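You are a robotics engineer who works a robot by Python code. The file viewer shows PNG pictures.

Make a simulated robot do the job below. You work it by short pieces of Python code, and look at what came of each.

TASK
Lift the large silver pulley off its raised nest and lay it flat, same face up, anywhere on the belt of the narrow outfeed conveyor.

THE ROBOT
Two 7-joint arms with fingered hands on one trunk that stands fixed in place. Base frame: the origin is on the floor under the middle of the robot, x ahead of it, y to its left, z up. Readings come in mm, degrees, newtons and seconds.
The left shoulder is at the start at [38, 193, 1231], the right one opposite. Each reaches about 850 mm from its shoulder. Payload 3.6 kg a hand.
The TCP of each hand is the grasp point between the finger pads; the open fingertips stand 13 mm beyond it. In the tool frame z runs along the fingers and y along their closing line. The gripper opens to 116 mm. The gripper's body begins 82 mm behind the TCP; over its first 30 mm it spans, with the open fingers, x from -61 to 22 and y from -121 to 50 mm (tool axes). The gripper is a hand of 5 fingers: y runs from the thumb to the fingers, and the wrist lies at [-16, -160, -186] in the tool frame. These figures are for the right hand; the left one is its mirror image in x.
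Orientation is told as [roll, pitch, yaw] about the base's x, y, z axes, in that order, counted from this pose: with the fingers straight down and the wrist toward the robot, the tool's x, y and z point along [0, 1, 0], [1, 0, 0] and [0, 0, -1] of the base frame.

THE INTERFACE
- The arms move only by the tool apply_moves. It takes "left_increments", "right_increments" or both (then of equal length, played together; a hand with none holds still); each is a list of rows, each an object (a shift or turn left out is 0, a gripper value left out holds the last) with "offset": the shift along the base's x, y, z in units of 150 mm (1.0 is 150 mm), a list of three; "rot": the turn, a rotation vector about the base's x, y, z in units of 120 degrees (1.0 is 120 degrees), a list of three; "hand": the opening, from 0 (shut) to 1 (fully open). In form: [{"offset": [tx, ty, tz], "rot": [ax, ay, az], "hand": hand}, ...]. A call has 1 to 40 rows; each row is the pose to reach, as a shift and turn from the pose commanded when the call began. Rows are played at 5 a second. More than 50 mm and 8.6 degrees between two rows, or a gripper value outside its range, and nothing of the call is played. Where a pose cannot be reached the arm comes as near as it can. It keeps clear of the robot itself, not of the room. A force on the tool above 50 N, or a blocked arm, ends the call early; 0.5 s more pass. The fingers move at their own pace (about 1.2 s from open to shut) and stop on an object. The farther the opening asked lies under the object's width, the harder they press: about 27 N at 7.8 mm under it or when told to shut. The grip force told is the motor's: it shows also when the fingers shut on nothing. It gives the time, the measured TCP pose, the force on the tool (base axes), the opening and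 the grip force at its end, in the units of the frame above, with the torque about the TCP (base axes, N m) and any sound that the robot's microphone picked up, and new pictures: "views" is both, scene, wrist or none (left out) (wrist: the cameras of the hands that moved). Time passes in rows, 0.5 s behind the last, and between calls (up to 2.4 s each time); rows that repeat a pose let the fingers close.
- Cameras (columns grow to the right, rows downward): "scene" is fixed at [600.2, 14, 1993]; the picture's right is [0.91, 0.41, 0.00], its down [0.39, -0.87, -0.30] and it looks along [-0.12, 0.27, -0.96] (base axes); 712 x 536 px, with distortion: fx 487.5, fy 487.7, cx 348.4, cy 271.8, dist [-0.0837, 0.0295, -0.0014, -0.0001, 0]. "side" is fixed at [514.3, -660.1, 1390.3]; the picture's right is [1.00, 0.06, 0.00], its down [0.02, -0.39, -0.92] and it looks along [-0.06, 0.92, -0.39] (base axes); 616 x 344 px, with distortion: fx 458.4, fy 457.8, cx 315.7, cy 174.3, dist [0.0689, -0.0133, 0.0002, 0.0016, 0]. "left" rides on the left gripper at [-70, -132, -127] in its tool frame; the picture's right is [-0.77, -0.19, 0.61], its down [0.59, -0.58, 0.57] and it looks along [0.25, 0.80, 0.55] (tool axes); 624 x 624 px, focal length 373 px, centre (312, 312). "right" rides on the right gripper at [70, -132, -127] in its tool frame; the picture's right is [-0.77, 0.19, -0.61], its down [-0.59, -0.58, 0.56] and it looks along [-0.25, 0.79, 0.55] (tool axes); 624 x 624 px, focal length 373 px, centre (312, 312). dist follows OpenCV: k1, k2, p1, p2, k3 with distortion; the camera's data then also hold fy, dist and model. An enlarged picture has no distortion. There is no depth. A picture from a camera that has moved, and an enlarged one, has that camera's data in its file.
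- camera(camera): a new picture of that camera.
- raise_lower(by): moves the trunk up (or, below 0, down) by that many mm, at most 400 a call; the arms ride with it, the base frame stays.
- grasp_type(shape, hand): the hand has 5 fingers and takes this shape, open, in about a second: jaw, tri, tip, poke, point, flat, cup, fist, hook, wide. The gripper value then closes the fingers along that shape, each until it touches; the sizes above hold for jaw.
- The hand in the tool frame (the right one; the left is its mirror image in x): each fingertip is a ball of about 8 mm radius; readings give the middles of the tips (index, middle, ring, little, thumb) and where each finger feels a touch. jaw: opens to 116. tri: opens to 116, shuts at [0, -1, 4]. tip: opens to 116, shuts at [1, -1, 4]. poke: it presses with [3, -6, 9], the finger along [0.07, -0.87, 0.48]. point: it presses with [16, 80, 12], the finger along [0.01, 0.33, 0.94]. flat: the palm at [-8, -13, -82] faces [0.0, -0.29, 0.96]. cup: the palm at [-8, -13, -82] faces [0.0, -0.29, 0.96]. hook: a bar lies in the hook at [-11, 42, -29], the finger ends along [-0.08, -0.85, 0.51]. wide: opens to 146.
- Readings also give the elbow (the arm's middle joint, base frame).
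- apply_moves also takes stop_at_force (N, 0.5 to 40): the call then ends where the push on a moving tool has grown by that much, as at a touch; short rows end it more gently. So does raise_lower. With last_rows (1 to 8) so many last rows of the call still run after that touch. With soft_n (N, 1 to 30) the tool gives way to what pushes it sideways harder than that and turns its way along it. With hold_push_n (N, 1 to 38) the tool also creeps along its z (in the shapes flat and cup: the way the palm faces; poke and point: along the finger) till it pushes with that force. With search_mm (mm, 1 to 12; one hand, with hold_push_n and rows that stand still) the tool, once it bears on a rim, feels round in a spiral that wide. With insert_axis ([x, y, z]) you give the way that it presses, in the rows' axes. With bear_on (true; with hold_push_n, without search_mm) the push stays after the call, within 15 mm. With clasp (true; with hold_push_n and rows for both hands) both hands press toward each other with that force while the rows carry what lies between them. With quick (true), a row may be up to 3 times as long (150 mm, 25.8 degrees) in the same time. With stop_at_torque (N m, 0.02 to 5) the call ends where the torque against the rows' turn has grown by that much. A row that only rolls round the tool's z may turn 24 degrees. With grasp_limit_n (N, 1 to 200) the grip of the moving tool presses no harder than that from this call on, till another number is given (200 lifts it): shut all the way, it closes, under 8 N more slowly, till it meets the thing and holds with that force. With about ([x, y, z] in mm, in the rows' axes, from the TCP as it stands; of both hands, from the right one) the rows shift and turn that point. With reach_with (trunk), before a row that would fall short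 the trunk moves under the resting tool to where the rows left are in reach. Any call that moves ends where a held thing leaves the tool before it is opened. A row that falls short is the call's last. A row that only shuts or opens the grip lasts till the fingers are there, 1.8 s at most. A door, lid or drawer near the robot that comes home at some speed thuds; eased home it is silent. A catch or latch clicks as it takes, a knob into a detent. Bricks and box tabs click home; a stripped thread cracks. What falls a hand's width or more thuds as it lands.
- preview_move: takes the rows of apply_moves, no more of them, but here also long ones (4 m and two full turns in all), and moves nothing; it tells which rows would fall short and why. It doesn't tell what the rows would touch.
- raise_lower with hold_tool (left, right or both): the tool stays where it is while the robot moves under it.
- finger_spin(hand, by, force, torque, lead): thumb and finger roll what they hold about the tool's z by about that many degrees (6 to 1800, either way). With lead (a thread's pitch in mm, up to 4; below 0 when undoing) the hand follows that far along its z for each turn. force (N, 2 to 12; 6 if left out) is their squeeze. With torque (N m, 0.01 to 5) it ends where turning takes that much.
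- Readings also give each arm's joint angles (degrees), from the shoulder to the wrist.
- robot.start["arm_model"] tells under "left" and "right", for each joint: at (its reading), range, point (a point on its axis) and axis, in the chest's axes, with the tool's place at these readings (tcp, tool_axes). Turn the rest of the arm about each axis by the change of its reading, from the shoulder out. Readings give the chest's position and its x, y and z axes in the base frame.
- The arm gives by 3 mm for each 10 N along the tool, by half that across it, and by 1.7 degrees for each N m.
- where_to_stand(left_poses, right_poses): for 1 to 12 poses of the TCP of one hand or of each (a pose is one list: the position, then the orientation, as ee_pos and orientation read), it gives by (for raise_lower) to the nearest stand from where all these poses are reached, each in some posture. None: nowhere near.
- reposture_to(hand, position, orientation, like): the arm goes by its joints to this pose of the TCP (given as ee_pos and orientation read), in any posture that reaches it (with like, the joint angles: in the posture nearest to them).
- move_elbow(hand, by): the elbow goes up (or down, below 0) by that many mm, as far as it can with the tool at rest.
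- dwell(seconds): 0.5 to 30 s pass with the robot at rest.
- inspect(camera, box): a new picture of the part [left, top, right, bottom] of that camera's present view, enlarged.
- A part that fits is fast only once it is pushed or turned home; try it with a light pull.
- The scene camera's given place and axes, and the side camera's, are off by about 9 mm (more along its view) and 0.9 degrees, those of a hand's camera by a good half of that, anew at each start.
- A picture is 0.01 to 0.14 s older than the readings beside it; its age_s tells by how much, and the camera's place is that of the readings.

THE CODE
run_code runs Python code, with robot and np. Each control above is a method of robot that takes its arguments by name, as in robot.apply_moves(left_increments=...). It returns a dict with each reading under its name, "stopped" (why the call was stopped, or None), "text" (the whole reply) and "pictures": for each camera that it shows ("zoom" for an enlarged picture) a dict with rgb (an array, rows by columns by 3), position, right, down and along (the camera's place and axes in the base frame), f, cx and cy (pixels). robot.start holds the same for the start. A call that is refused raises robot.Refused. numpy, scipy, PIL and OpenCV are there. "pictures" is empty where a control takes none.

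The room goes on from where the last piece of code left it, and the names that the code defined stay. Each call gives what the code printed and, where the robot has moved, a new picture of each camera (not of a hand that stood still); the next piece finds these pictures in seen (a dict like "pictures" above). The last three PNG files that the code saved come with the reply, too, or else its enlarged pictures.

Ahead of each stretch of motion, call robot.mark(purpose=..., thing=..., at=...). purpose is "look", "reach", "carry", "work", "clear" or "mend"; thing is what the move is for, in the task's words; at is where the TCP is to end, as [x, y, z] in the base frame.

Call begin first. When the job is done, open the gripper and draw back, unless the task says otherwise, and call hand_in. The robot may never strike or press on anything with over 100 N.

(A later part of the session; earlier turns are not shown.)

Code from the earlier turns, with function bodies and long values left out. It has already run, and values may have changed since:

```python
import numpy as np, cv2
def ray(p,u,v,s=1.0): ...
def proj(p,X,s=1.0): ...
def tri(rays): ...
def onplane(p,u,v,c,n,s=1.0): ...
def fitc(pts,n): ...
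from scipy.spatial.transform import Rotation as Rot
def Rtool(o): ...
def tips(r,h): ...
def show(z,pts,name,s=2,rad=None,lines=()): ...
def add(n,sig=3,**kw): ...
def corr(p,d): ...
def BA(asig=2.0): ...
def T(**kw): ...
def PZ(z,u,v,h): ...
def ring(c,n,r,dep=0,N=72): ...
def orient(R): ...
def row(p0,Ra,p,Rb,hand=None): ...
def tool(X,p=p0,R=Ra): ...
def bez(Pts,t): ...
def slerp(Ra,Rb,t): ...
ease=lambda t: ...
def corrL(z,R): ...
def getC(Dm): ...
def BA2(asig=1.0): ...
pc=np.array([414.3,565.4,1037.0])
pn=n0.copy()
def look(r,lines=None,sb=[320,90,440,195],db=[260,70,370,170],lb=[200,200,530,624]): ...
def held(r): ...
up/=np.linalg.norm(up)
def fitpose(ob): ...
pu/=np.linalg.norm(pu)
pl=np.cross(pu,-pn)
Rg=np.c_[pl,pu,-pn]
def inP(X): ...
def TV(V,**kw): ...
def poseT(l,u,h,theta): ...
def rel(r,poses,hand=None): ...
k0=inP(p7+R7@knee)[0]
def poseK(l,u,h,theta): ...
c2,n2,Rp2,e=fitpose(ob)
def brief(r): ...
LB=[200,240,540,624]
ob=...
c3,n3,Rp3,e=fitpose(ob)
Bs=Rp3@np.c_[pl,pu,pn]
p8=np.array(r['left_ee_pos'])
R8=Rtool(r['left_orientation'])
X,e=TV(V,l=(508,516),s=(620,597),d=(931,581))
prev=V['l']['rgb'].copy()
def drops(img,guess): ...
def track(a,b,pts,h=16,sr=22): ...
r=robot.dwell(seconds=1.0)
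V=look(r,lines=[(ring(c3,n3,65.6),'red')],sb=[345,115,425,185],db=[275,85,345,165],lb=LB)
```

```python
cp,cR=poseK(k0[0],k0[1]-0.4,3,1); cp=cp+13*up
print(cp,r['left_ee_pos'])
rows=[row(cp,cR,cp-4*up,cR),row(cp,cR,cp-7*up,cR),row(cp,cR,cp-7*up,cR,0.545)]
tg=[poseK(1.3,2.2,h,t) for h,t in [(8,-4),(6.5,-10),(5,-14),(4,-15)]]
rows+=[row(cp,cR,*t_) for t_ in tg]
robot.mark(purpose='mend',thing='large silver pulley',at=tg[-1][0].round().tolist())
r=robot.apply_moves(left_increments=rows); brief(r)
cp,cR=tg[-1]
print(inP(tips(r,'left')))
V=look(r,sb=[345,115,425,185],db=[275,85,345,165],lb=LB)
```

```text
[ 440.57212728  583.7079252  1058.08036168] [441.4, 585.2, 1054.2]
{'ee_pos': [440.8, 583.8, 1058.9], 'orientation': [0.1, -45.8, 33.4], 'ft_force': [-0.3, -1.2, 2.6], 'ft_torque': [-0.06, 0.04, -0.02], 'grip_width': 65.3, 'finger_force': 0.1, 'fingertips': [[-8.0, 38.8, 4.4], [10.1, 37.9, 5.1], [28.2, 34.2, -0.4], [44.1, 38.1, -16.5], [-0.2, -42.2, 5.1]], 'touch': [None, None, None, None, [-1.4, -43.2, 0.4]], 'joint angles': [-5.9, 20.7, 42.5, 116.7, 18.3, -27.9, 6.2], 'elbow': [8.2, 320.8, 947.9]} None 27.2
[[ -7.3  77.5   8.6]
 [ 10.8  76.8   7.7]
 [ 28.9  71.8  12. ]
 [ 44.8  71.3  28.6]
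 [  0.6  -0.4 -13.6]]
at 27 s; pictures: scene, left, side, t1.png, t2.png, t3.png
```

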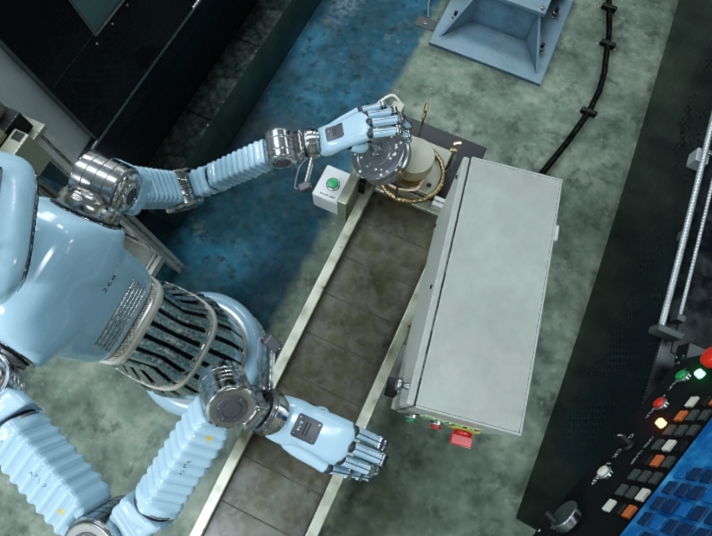

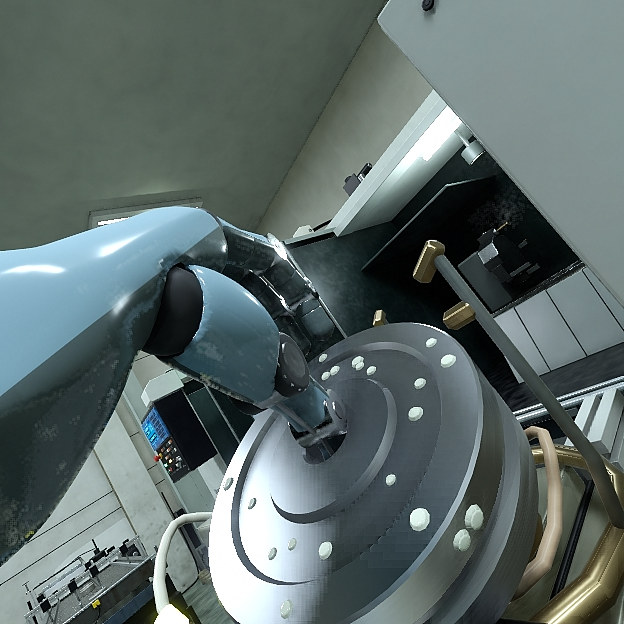

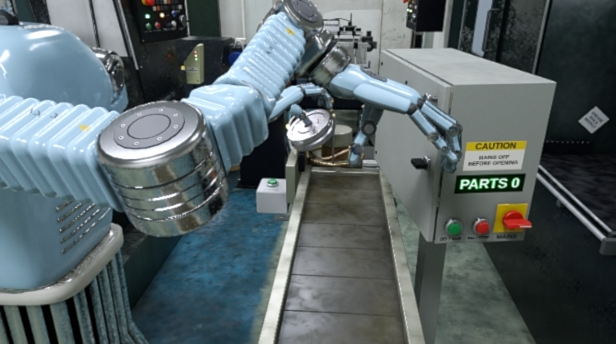

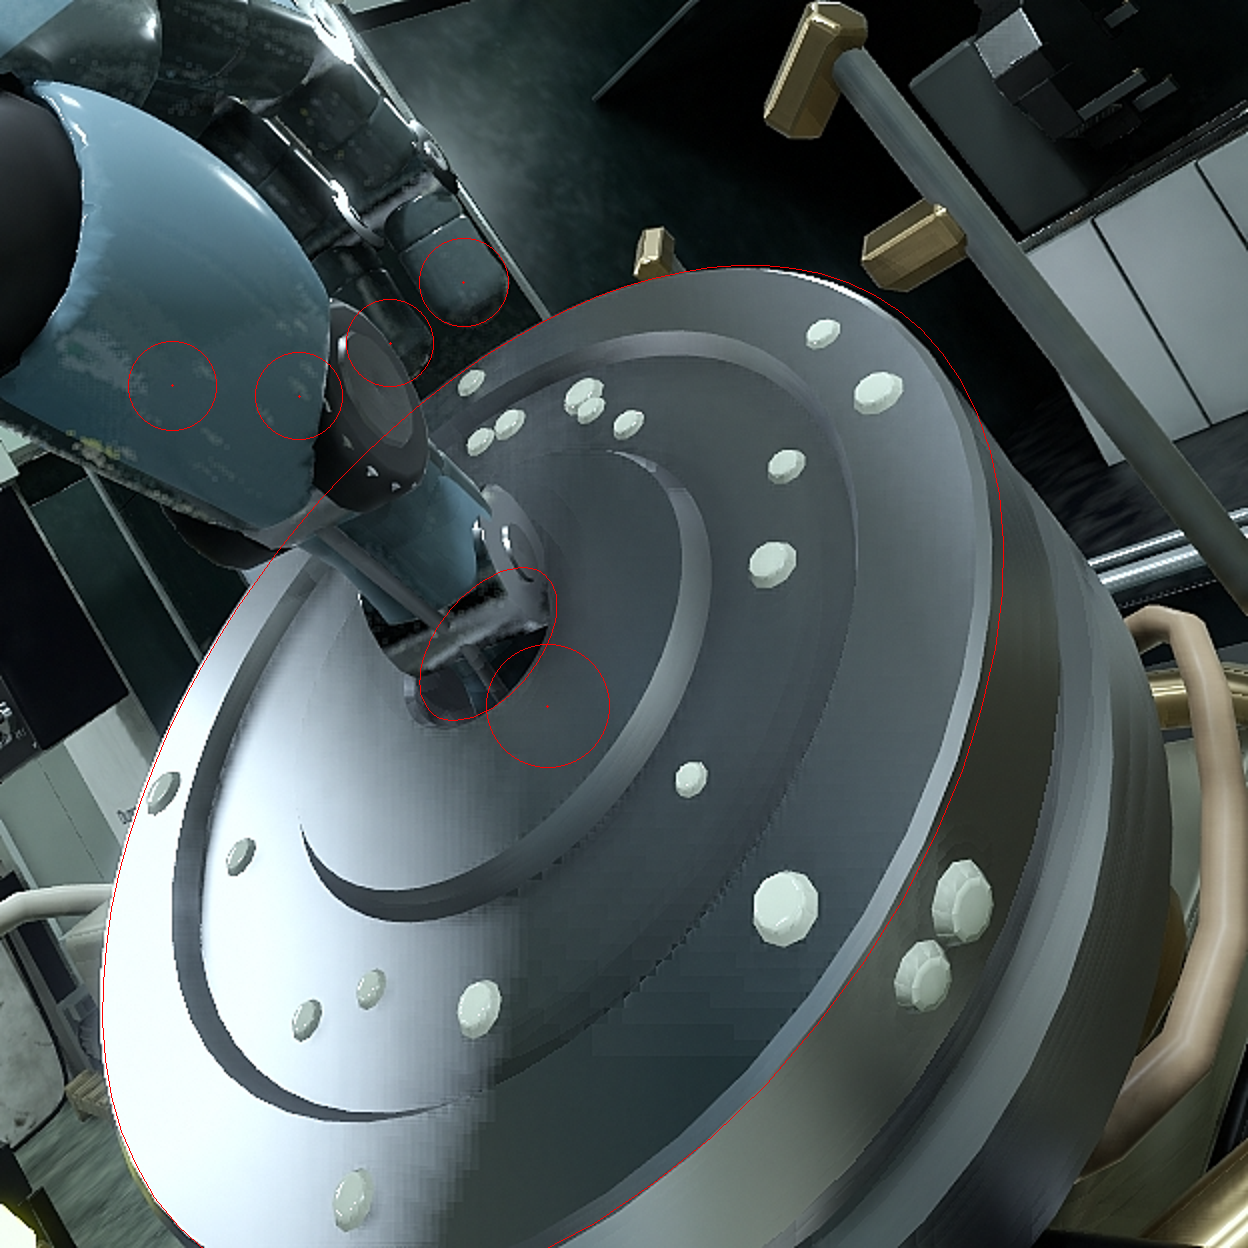

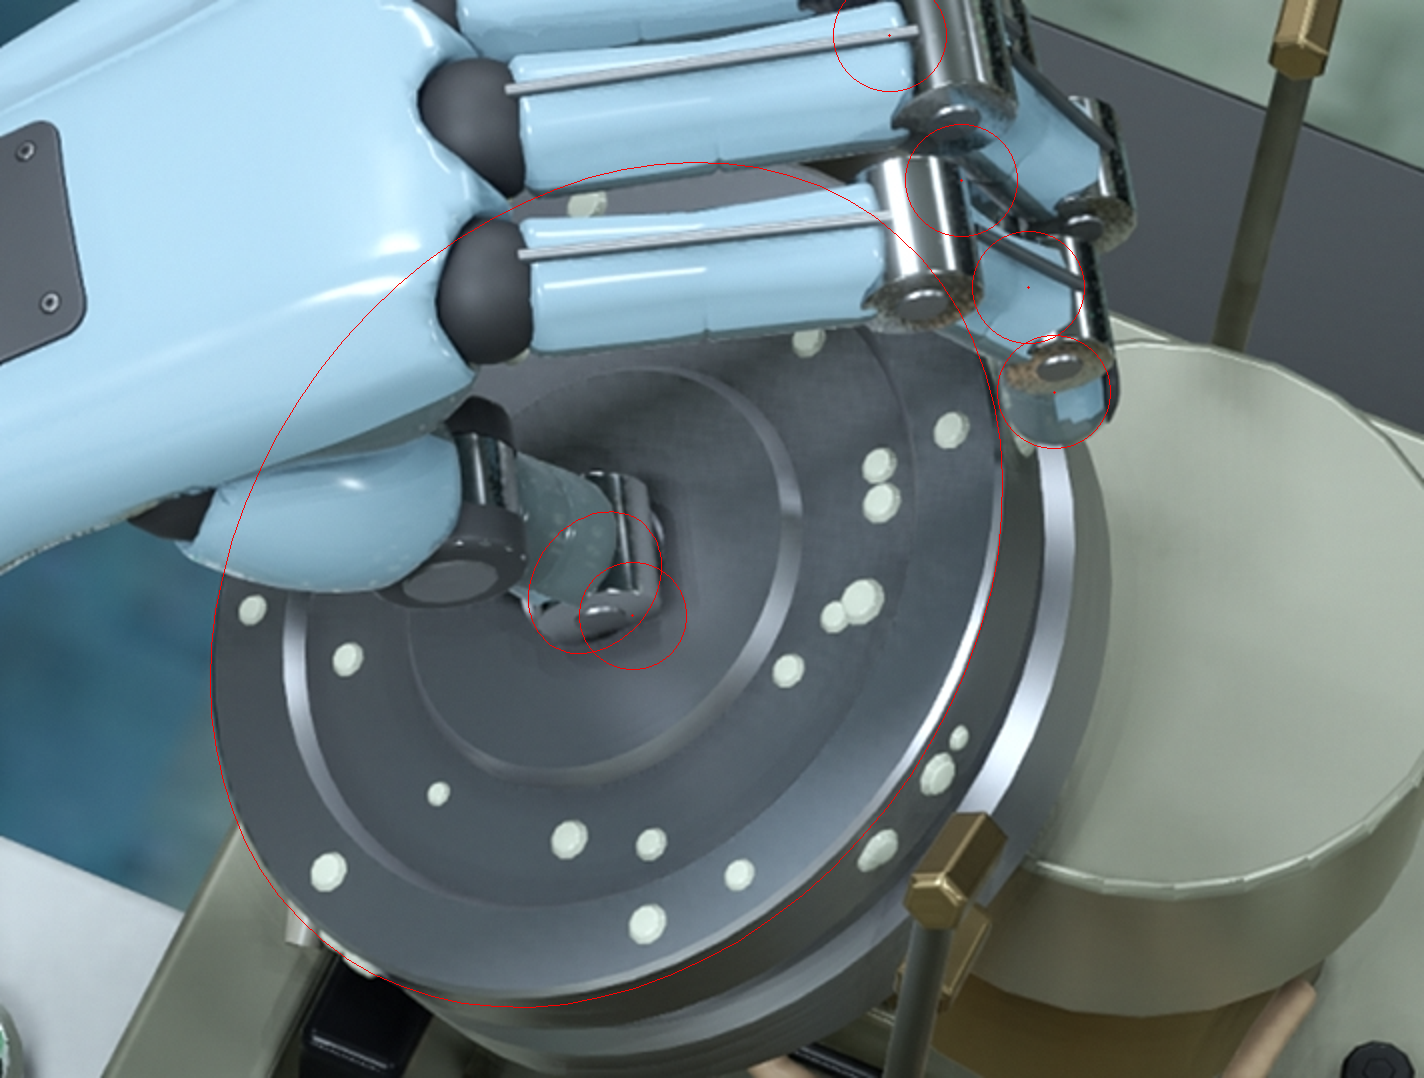

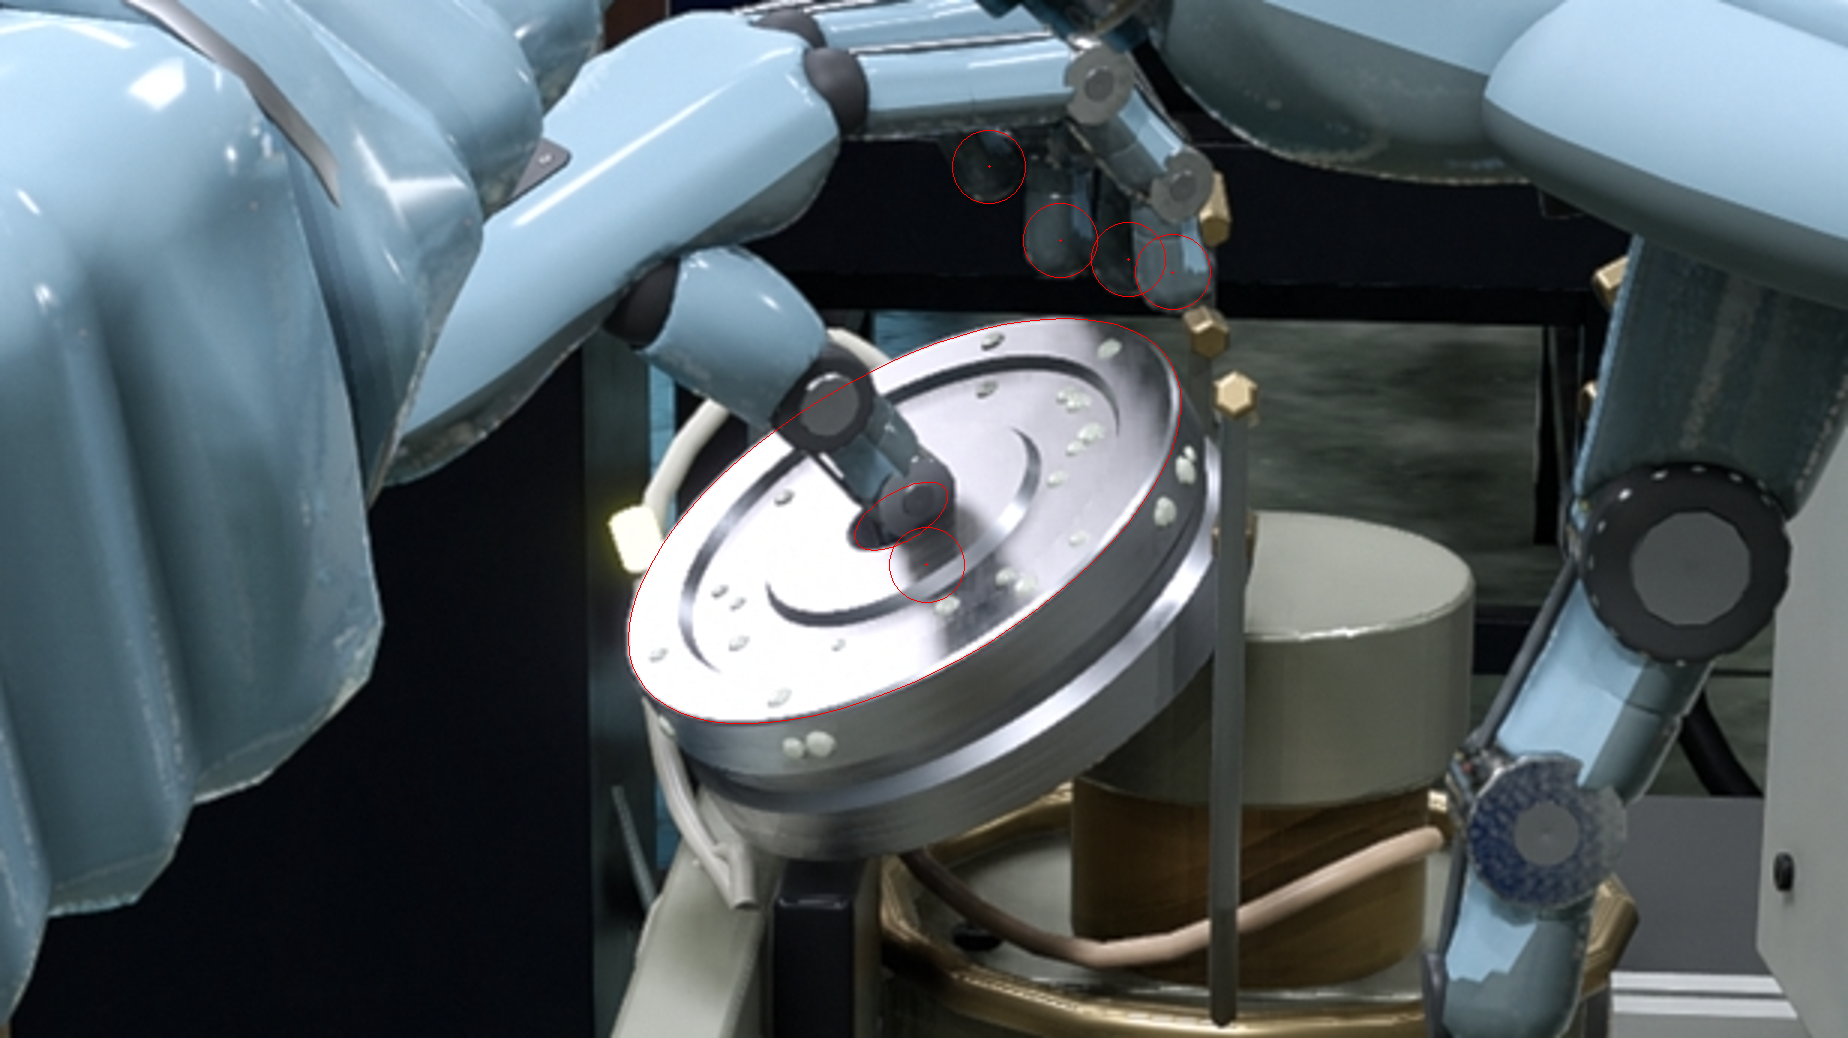

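```python
tg=[poseK(1.3,2.4,h,-16) for h in (2,0,-2,-4)]
robot.mark(purpose='mend',thing='large silver pulley',at=tg[-1][0].round().tolist())
r=robot.apply_moves(left_increments=[row(cp,cR,*t_) for t_ in tg],stop_at_force=10); brief(r)
print(inP(tips(r,'left')))
print('box',[PZ('b',*uv,877) for uv in [(320,613),(225,775),(380,835),(460,668)]])
print('rail',T(c=(513,547),a=(838,447)),[PZ('S',*uv,914.5) for uv in [(372,187),(365,185),(283,370),(275,366),(205,530),(192,530),(306,530),(318,530)]])
def Rh(yaw,psi): return Rtool([0,-psi,yaw])
def tcp_from_foot(foot,yaw,phi,th_rel=-3,off=(0,-36,-6)):
    R=Rh(yaw,phi-th_rel); Rp_=Rh(yaw,phi)
    c=np.array(foot)+Rp_@[0,65.6,-39]
    return c-R@np.array(off),R
way=[tcp_from_foot([384,545,970],33.4,p) for p in (30,45,60,75)]+[tcp_from_foot([384,545,1020],33.4,77),tcp_from_foot([400,400,1020],20,77),tcp_from_foot([465,250,970],5,75),tcp_from_foot([468,215,897.5],5,72)]+[tcp_from_foot([455,215,897.5],5,p) for p in (50,25,0)]
print([w[0].round() for w in way])
print(robot.preview_move(left_increments=rel(r,way))['text'])
```

```text
{'ee_pos': [439.9, 585.1, 1055.9], 'orientation': [-0.3, -46.4, 33.4], 'ft_force': [-5.0, -3.4, 6.9], 'ft_torque': [-0.11, 0.16, -0.06], 'grip_width': 63.3, 'finger_force': 0.0, 'fingertips': [[-8.0, 38.8, 4.4], [10.1, 37.9, 5.1], [28.2, 34.2, -0.4], [44.1, 38.1, -16.5], [-1.1, -39.8, 4.6]], 'touch': [None, None, None, None, [-6.6, -27.6, -8.5]], 'joint angles': [-6.1, 20.6, 42.2, 115.6, 18.6, -25.8, 6.0], 'elbow': [7.0, 321.7, 946.0]} None 28.3
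[[ -5.7  75.8   6.5]
 [ 12.4  75.2   5.5]
 [ 30.5  70.2   9.6]
 [ 46.5  69.5  26.1]
 [  1.2   0.4 -15.4]]
box [array([280.8, 569. , 877. ]), array([277.6, 485.4, 877. ]), array([346.8, 487.5, 877. ]), array([344.6, 570. , 877. ])]
rail (array([614.8, 552. , 913.6]), array([0.2, 0.2])) [array([416.9, 541.4, 914.5]), array([398.9, 539.2, 914.5]), array([420.4,  51.9, 914.5]), array([400.4,  52.2, 914.5]), array([ 422.2, -309.5,  914.5]), array([ 397.9, -321.3,  914.5]), array([ 609.5, -219.4,  914.5]), array([ 631.7, -209. ,  914.5])]
[array([ 443.,  584., 1051.]), array([ 424.,  571., 1067.]), array([ 401.,  556., 1076.]), array([ 378.,  541., 1077.]), array([ 375.,  539., 1127.]), array([ 390.,  396., 1127.]), array([ 458.,  249., 1077.]), array([ 466.,  215., 1005.]), array([494., 218., 998.]), array([532., 222., 972.]), array([556., 224., 932.])]
every row is in reach
left fingertips at the last pose, as now bent (base frame): [[601.0, 220.0, 924.0], [598.0, 238.0, 924.0], [592.0, 255.0, 929.0], [594.0, 272.0, 947.0], [521.0, 220.0, 920.0]]
at 28 s; pictures: scene, left, side
```

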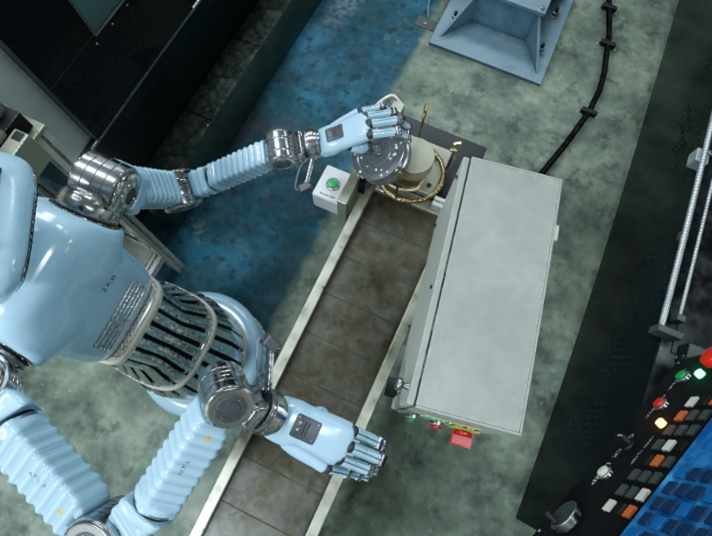

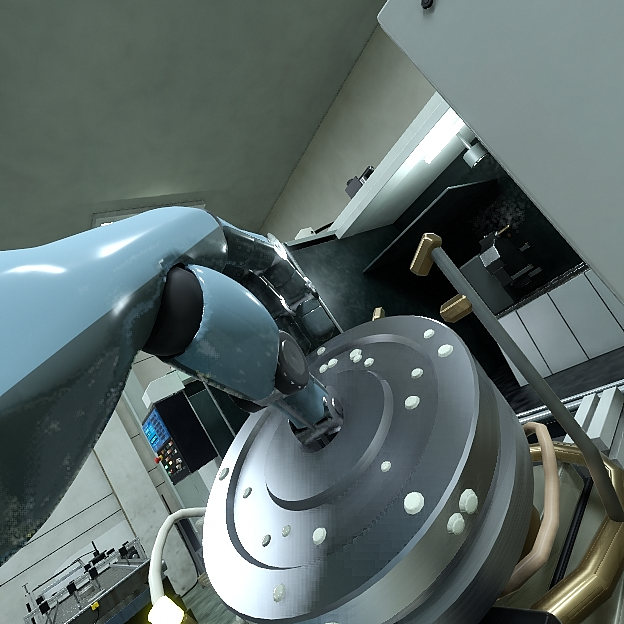

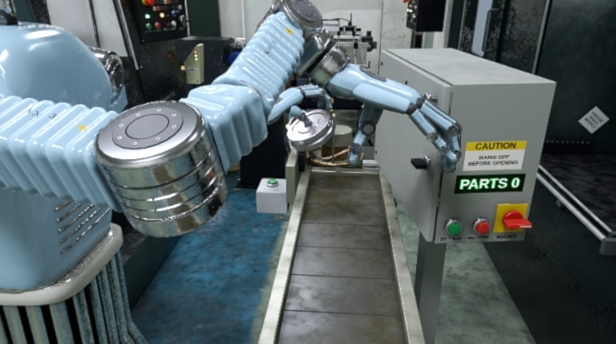

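```python
cp,cR=tg[-1]
tg=[poseK(1.3,2.2,-4,t) for t in (-12,-7,-2,1.5)]
robot.mark(purpose='reach',thing='large silver pulley',at=tg[-1][0].round().tolist())
r=robot.apply_moves(left_increments=[row(cp,cR,*t_) for t_ in tg]); brief(r)
cp,cR=tg[-1]
r=robot.apply_moves(left_increments=[{'hand':0.3}]); brief(r)
V=look(r,sb=[345,115,425,185],db=[275,85,345,165],lb=LB)
```

```text
{'ee_pos': [444.3, 585.5, 1049.9], 'orientation': [-0.6, -30.3, 33.5], 'ft_force': [-4.7, -2.8, 11.6], 'ft_torque': [-0.15, -0.36, -0.14], 'grip_width': 61.2, 'finger_force': 0.1, 'fingertips': [[-8.0, 38.8, 4.4], [10.1, 37.9, 5.1], [28.2, 34.2, -0.4], [44.1, 38.1, -16.5], [-0.6, -35.7, 5.5]], 'touch': [None, None, None, None, [-5.7, -24.8, -10.0]], 'joint angles': [-2.7, 29.3, 43.0, 117.5, 21.4, -51.3, 10.2], 'elbow': [27.7, 364.1, 968.2]} None 29.6
{'ee_pos': [443.6, 583.9, 1049.4], 'orientation': [-0.7, -30.0, 33.7], 'ft_force': [-7.2, -5.3, 9.8], 'mean force': [-5.47, -3.7, 10.9], 'ft_torque': [-0.18, -0.26, -0.17], 'grip_width': 57.0, 'finger_force': 5.1, 'fingertips': [[-8.2, 38.2, 3.6], [10.3, 36.7, 4.4], [27.1, 31.8, 0.7], [43.9, 33.9, -17.1], [-1.6, -34.8, 5.8]], 'touch': [[-9.0, 32.4, 3.8], [9.6, 31.0, 4.1], [24.9, 26.7, -0.3], None, [-5.4, -22.5, -10.6]], 'joint angles': [-2.8, 29.2, 43.0, 117.6, 21.3, -51.5, 10.2], 'elbow': [27.4, 360.6, 967.1]} None 30.5
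at 31 s; pictures: scene, left, side, t1.png, t2.png, t3.png
```

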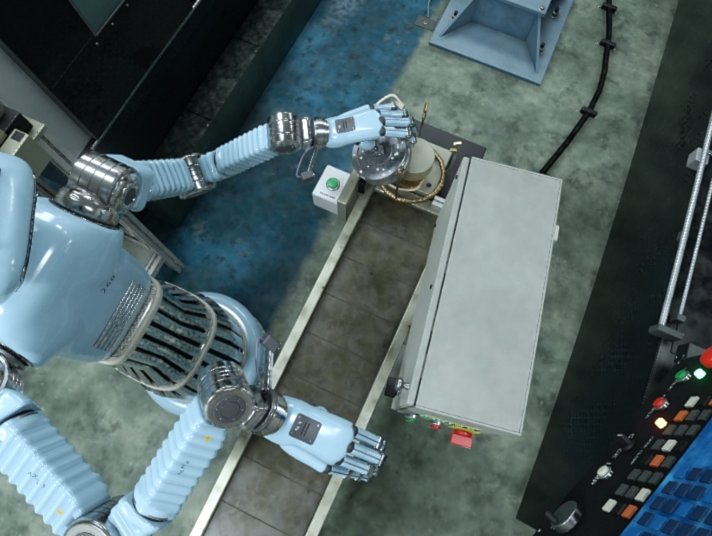

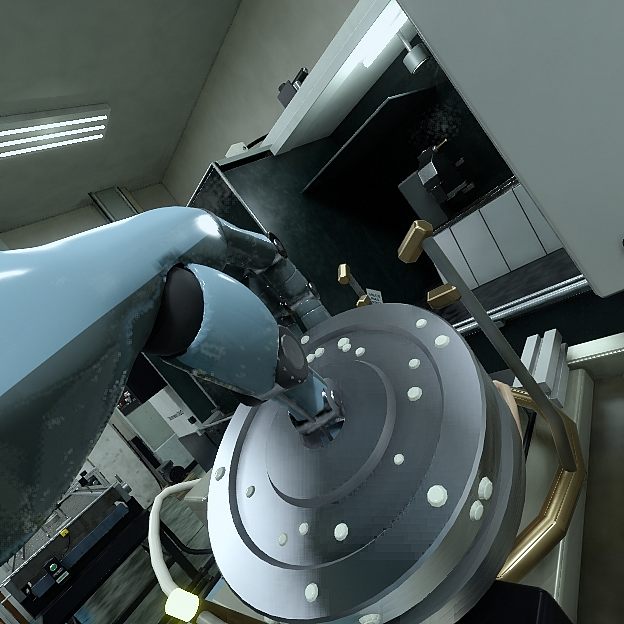

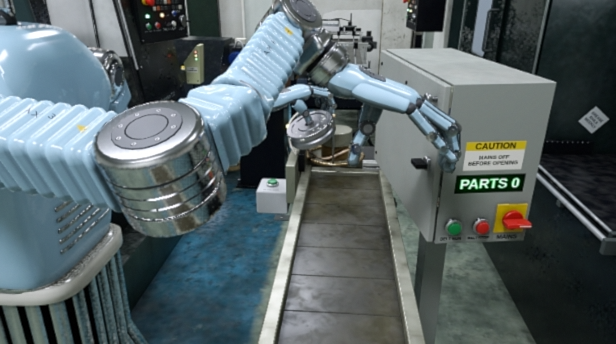

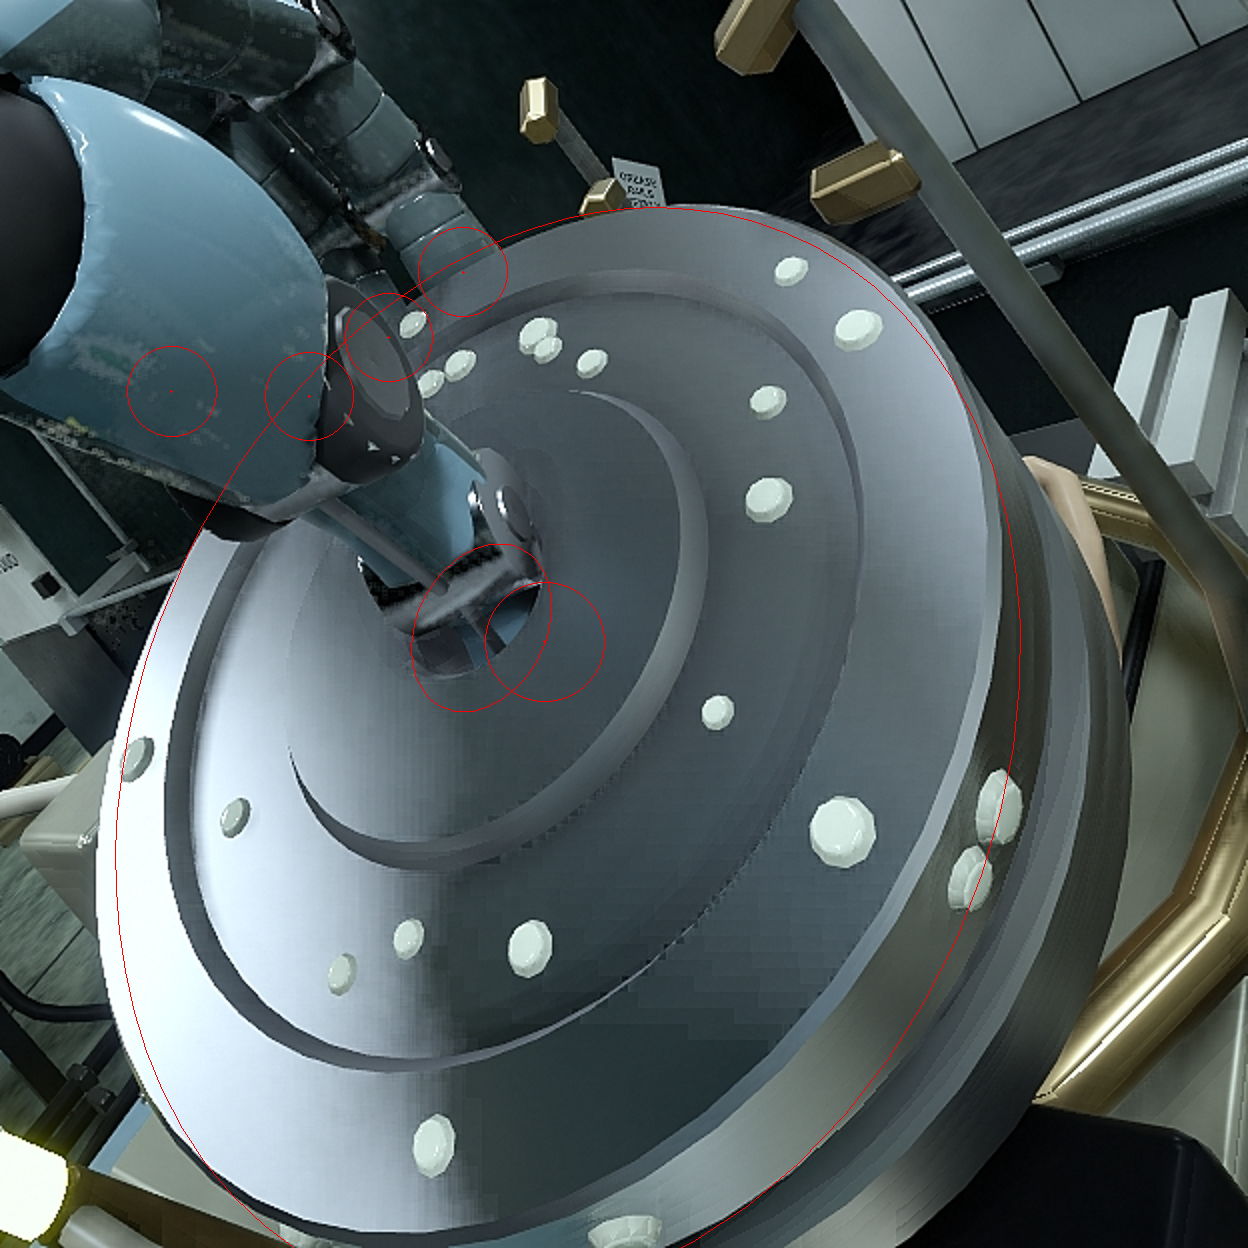

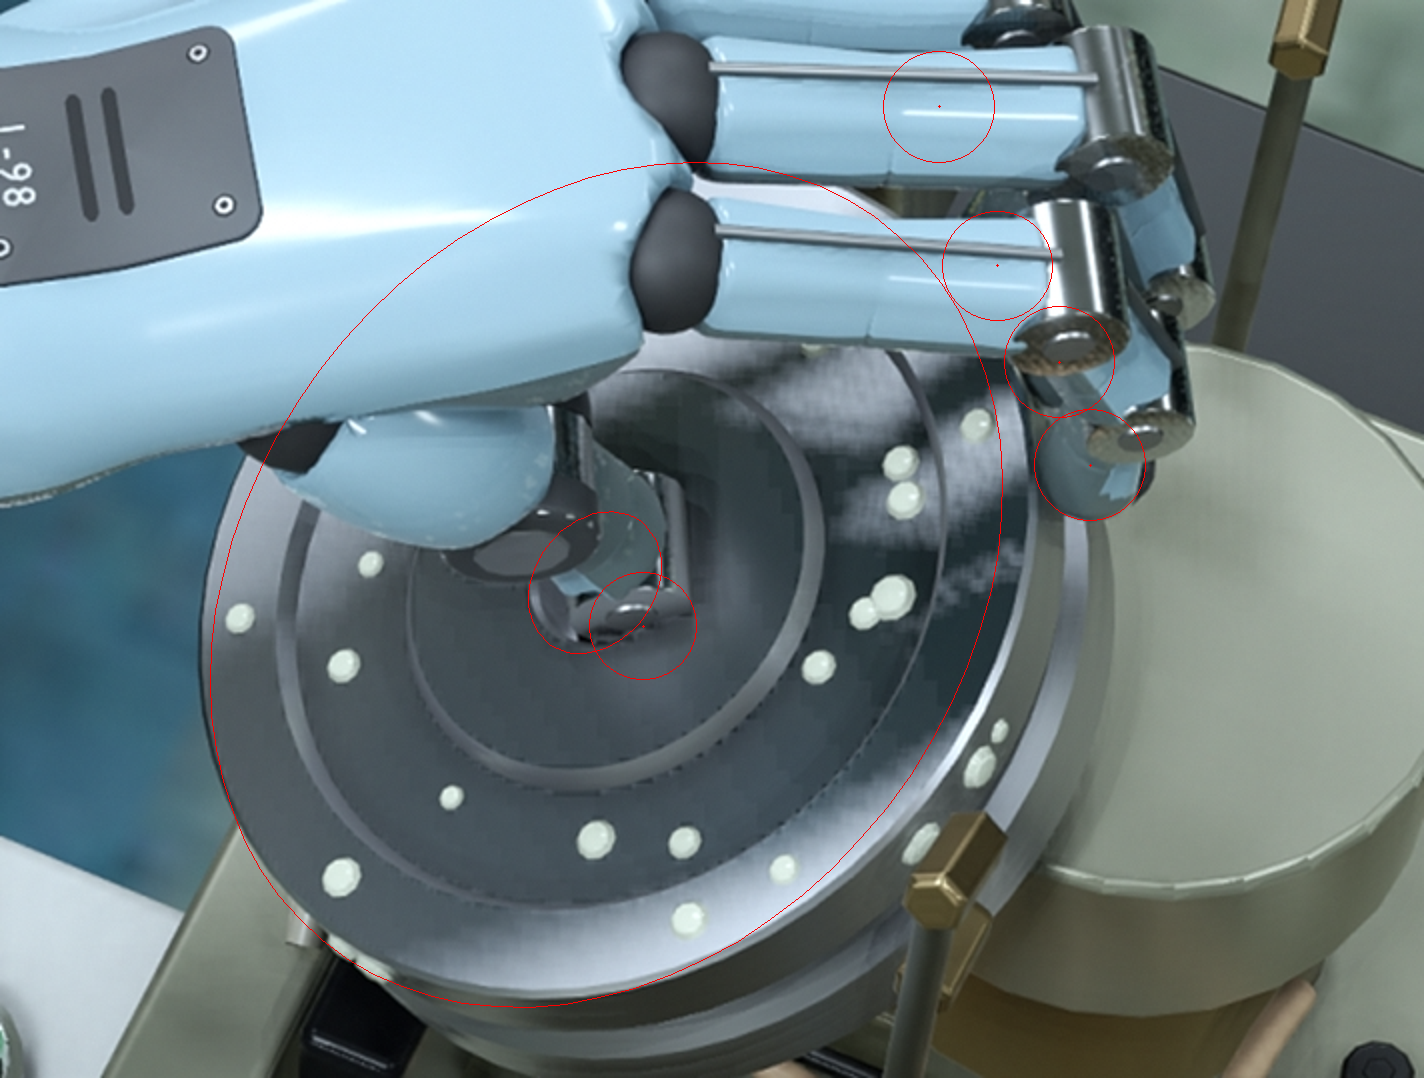

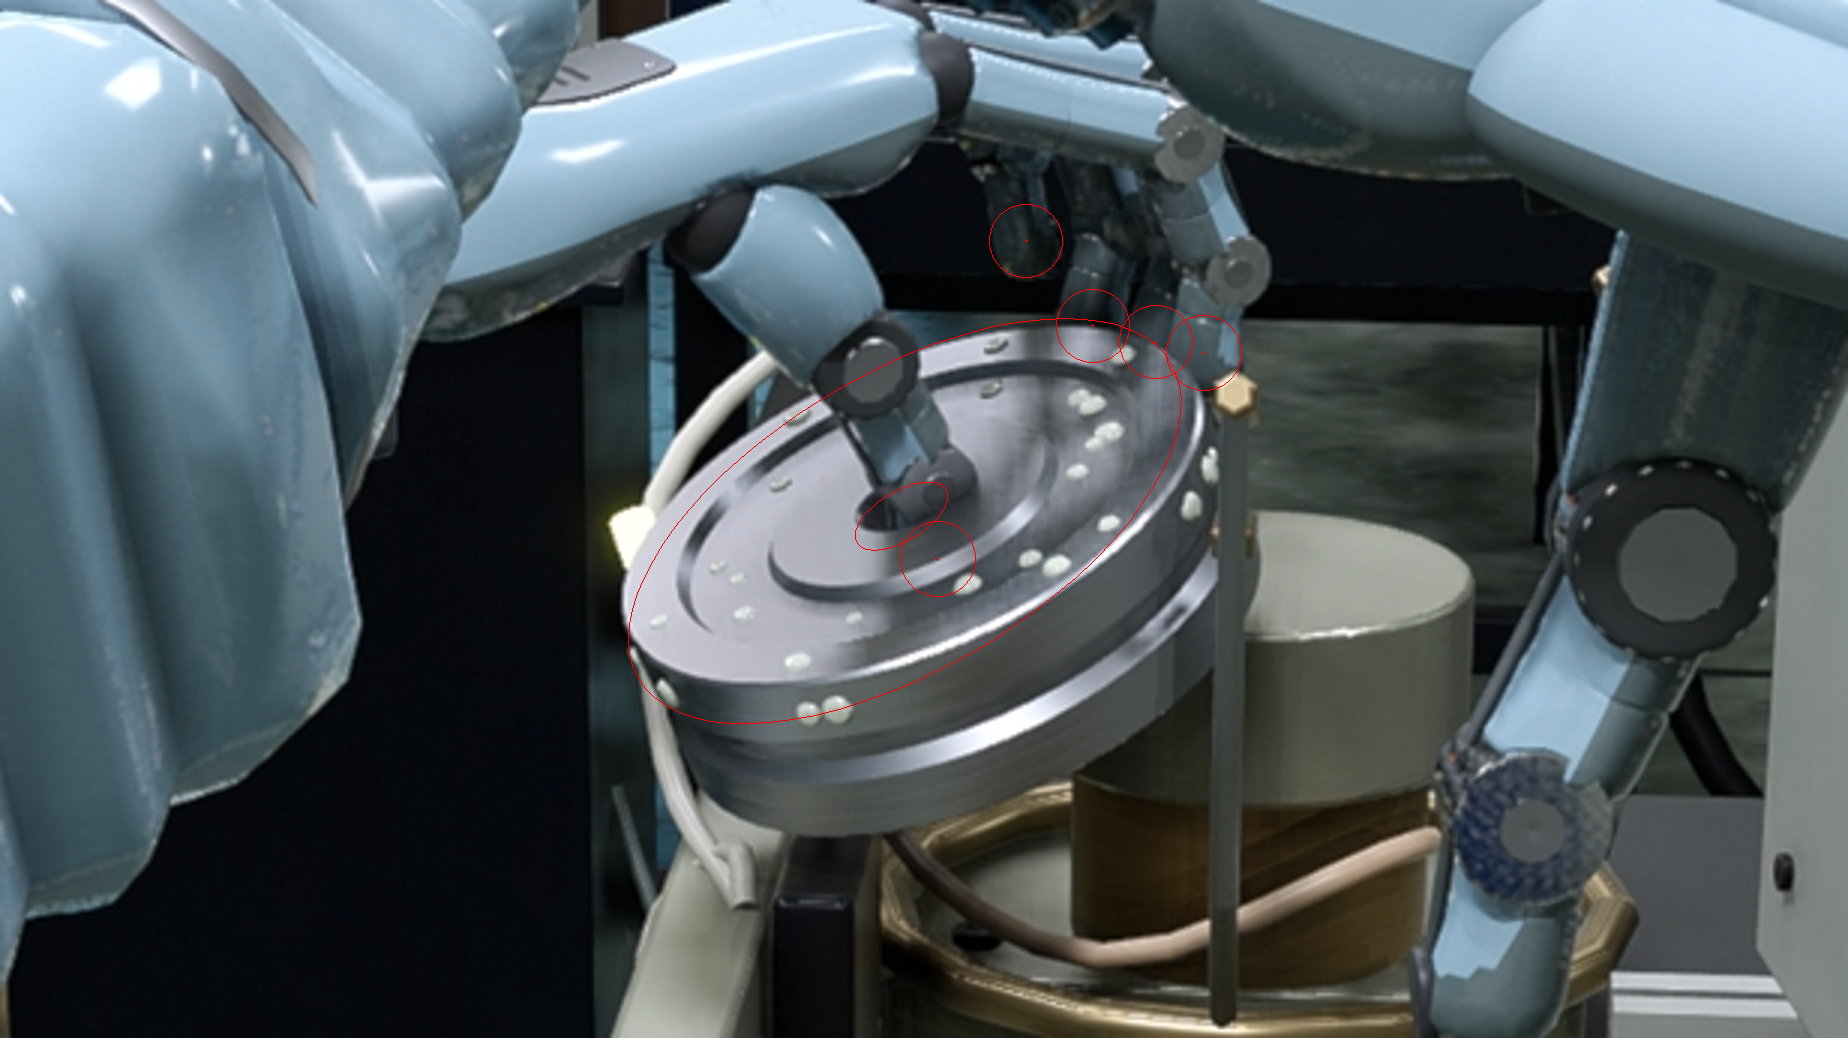

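```python
ob=[(V['s'],2,dict(A=(240,617),B=(341,877),C=(688,918),D=(783,868),K=(595,839),L=(684,842),M=(818,666),N=(864,613),O=(893,596),P=(904,499),Q=(900,462),J=(451,797),I=(343,665),H=(370,563),E=(976,424))),
    (V['l'],2,dict(B=(842,831),C=(858,329),D=(791,271),E=(412,324),J=(717,712),K=(768,498),L=(768,401),M=(592,362),N=(547,348),O=(538,334),P=(460,365),Q=(430,383),I=(530,948),H=(408,938),G=(341,973),A=(433,1145))),
    (V['d'],3,dict(E=(1123,354),F=(995,345),B=(797,661),C=(1056,565),D=(1108,523),M=(1077,470),A=(657,621),I=(743,613)))]
c4,n4,Rp4,e=fitpose(ob); print(c4,n4,np.degrees(np.arccos(n4[2])),Rot.from_matrix(Rp4).as_rotvec(degrees=True),e)
p9=np.array(r['left_ee_pos']);R9=Rtool(r['left_orientation'])
print('axis in tool',n4@R9,'centre',(c4-p9)@R9,'tip depths',((tips(r,'left')-c4)@n4).round(1))
print('cmd',cp,'actual',p9,(p9-cp)@Rg)
prev=V['l']['rgb'].copy(); prevpts=ob[1][2]
robot.mark(purpose='reach',thing='large silver pulley',at=p9.round().tolist())
r=robot.apply_moves(left_increments=[{'hand':0.0}]); brief(r)
V=look(r,lines=[(ring(c4,n4,65.6),'red')],sb=[345,115,425,185],db=[275,85,345,165],lb=LB)
print(track(prev,V['l']['rgb'],prevpts))
```

```text
[ 416.19791291  564.38655663 1041.4893712 ] [-0.3342569  -0.2375459   0.91205497] 24.20910390535639 [-5.40507451  3.82398111  6.40532111] 1.564225891919399
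axis in tool [-0.02431936  0.10105456 -0.9945836 ] centre [ -1.1520146  -33.07472978  -9.94796507] tip depths [ -6.1  -7.5  -4.7  12.8 -15.8]
cmd [ 446.5547873   587.65867317 1039.29324102] actual [ 443.6  583.9 1049.4] [ -1.50824457   1.20526197 -11.01260691]
{'ee_pos': [443.8, 584.0, 1049.6], 'orientation': [-0.6, -29.9, 33.6], 'ft_force': [-8.4, -5.3, 9.2], 'mean force': [-7.06, -5.09, 9.52], 'ft_torque': [-0.17, -0.21, -0.16], 'grip_width': 56.9, 'finger_force': 4.2, 'fingertips': [[-9.1, 37.0, 4.1], [10.2, 37.3, 5.0], [27.1, 31.8, 0.7], [43.9, 33.9, -17.1], [-1.6, -34.8, 5.8]], 'touch': [[-8.1, 31.6, 4.2], [9.1, 31.5, 3.7], [24.6, 26.2, -0.9], None, [-6.0, -23.6, -10.4]], 'joint angles': [-2.8, 29.3, 43.1, 117.5, 21.4, -51.6, 10.2], 'elbow': [26.8, 361.3, 970.2]} None 31.1
{'B': (-0.1, -1.4, 0.99), 'C': (-0.4, -1.4, 0.99), 'D': (-0.4, -1.1, 0.98), 'E': (0.1, 0.4, 0.98), 'J': (0.1, -0.9, 0.99), 'K': (-0.1, -0.9, 0.98), 'L': (-0.1, -0.9, 0.98), 'M': (-0.1, -0.1, 0.99), 'N': (0.1, -0.1, 1.0), 'O': (0.1, -0.1, 1.0), 'P': (0.1, 0.1, 0.99), 'Q': (0.1, 0.1, 0.99), 'I': (0.4, -0.4, 0.99), 'H': (0.6, -0.1, 0.98), 'G': (0.6, -0.1, 0.96), 'A': (0.6, -0.4, 0.99)}
at 31 s; pictures: scene, side, t1.png, t2.png, t3.png
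```

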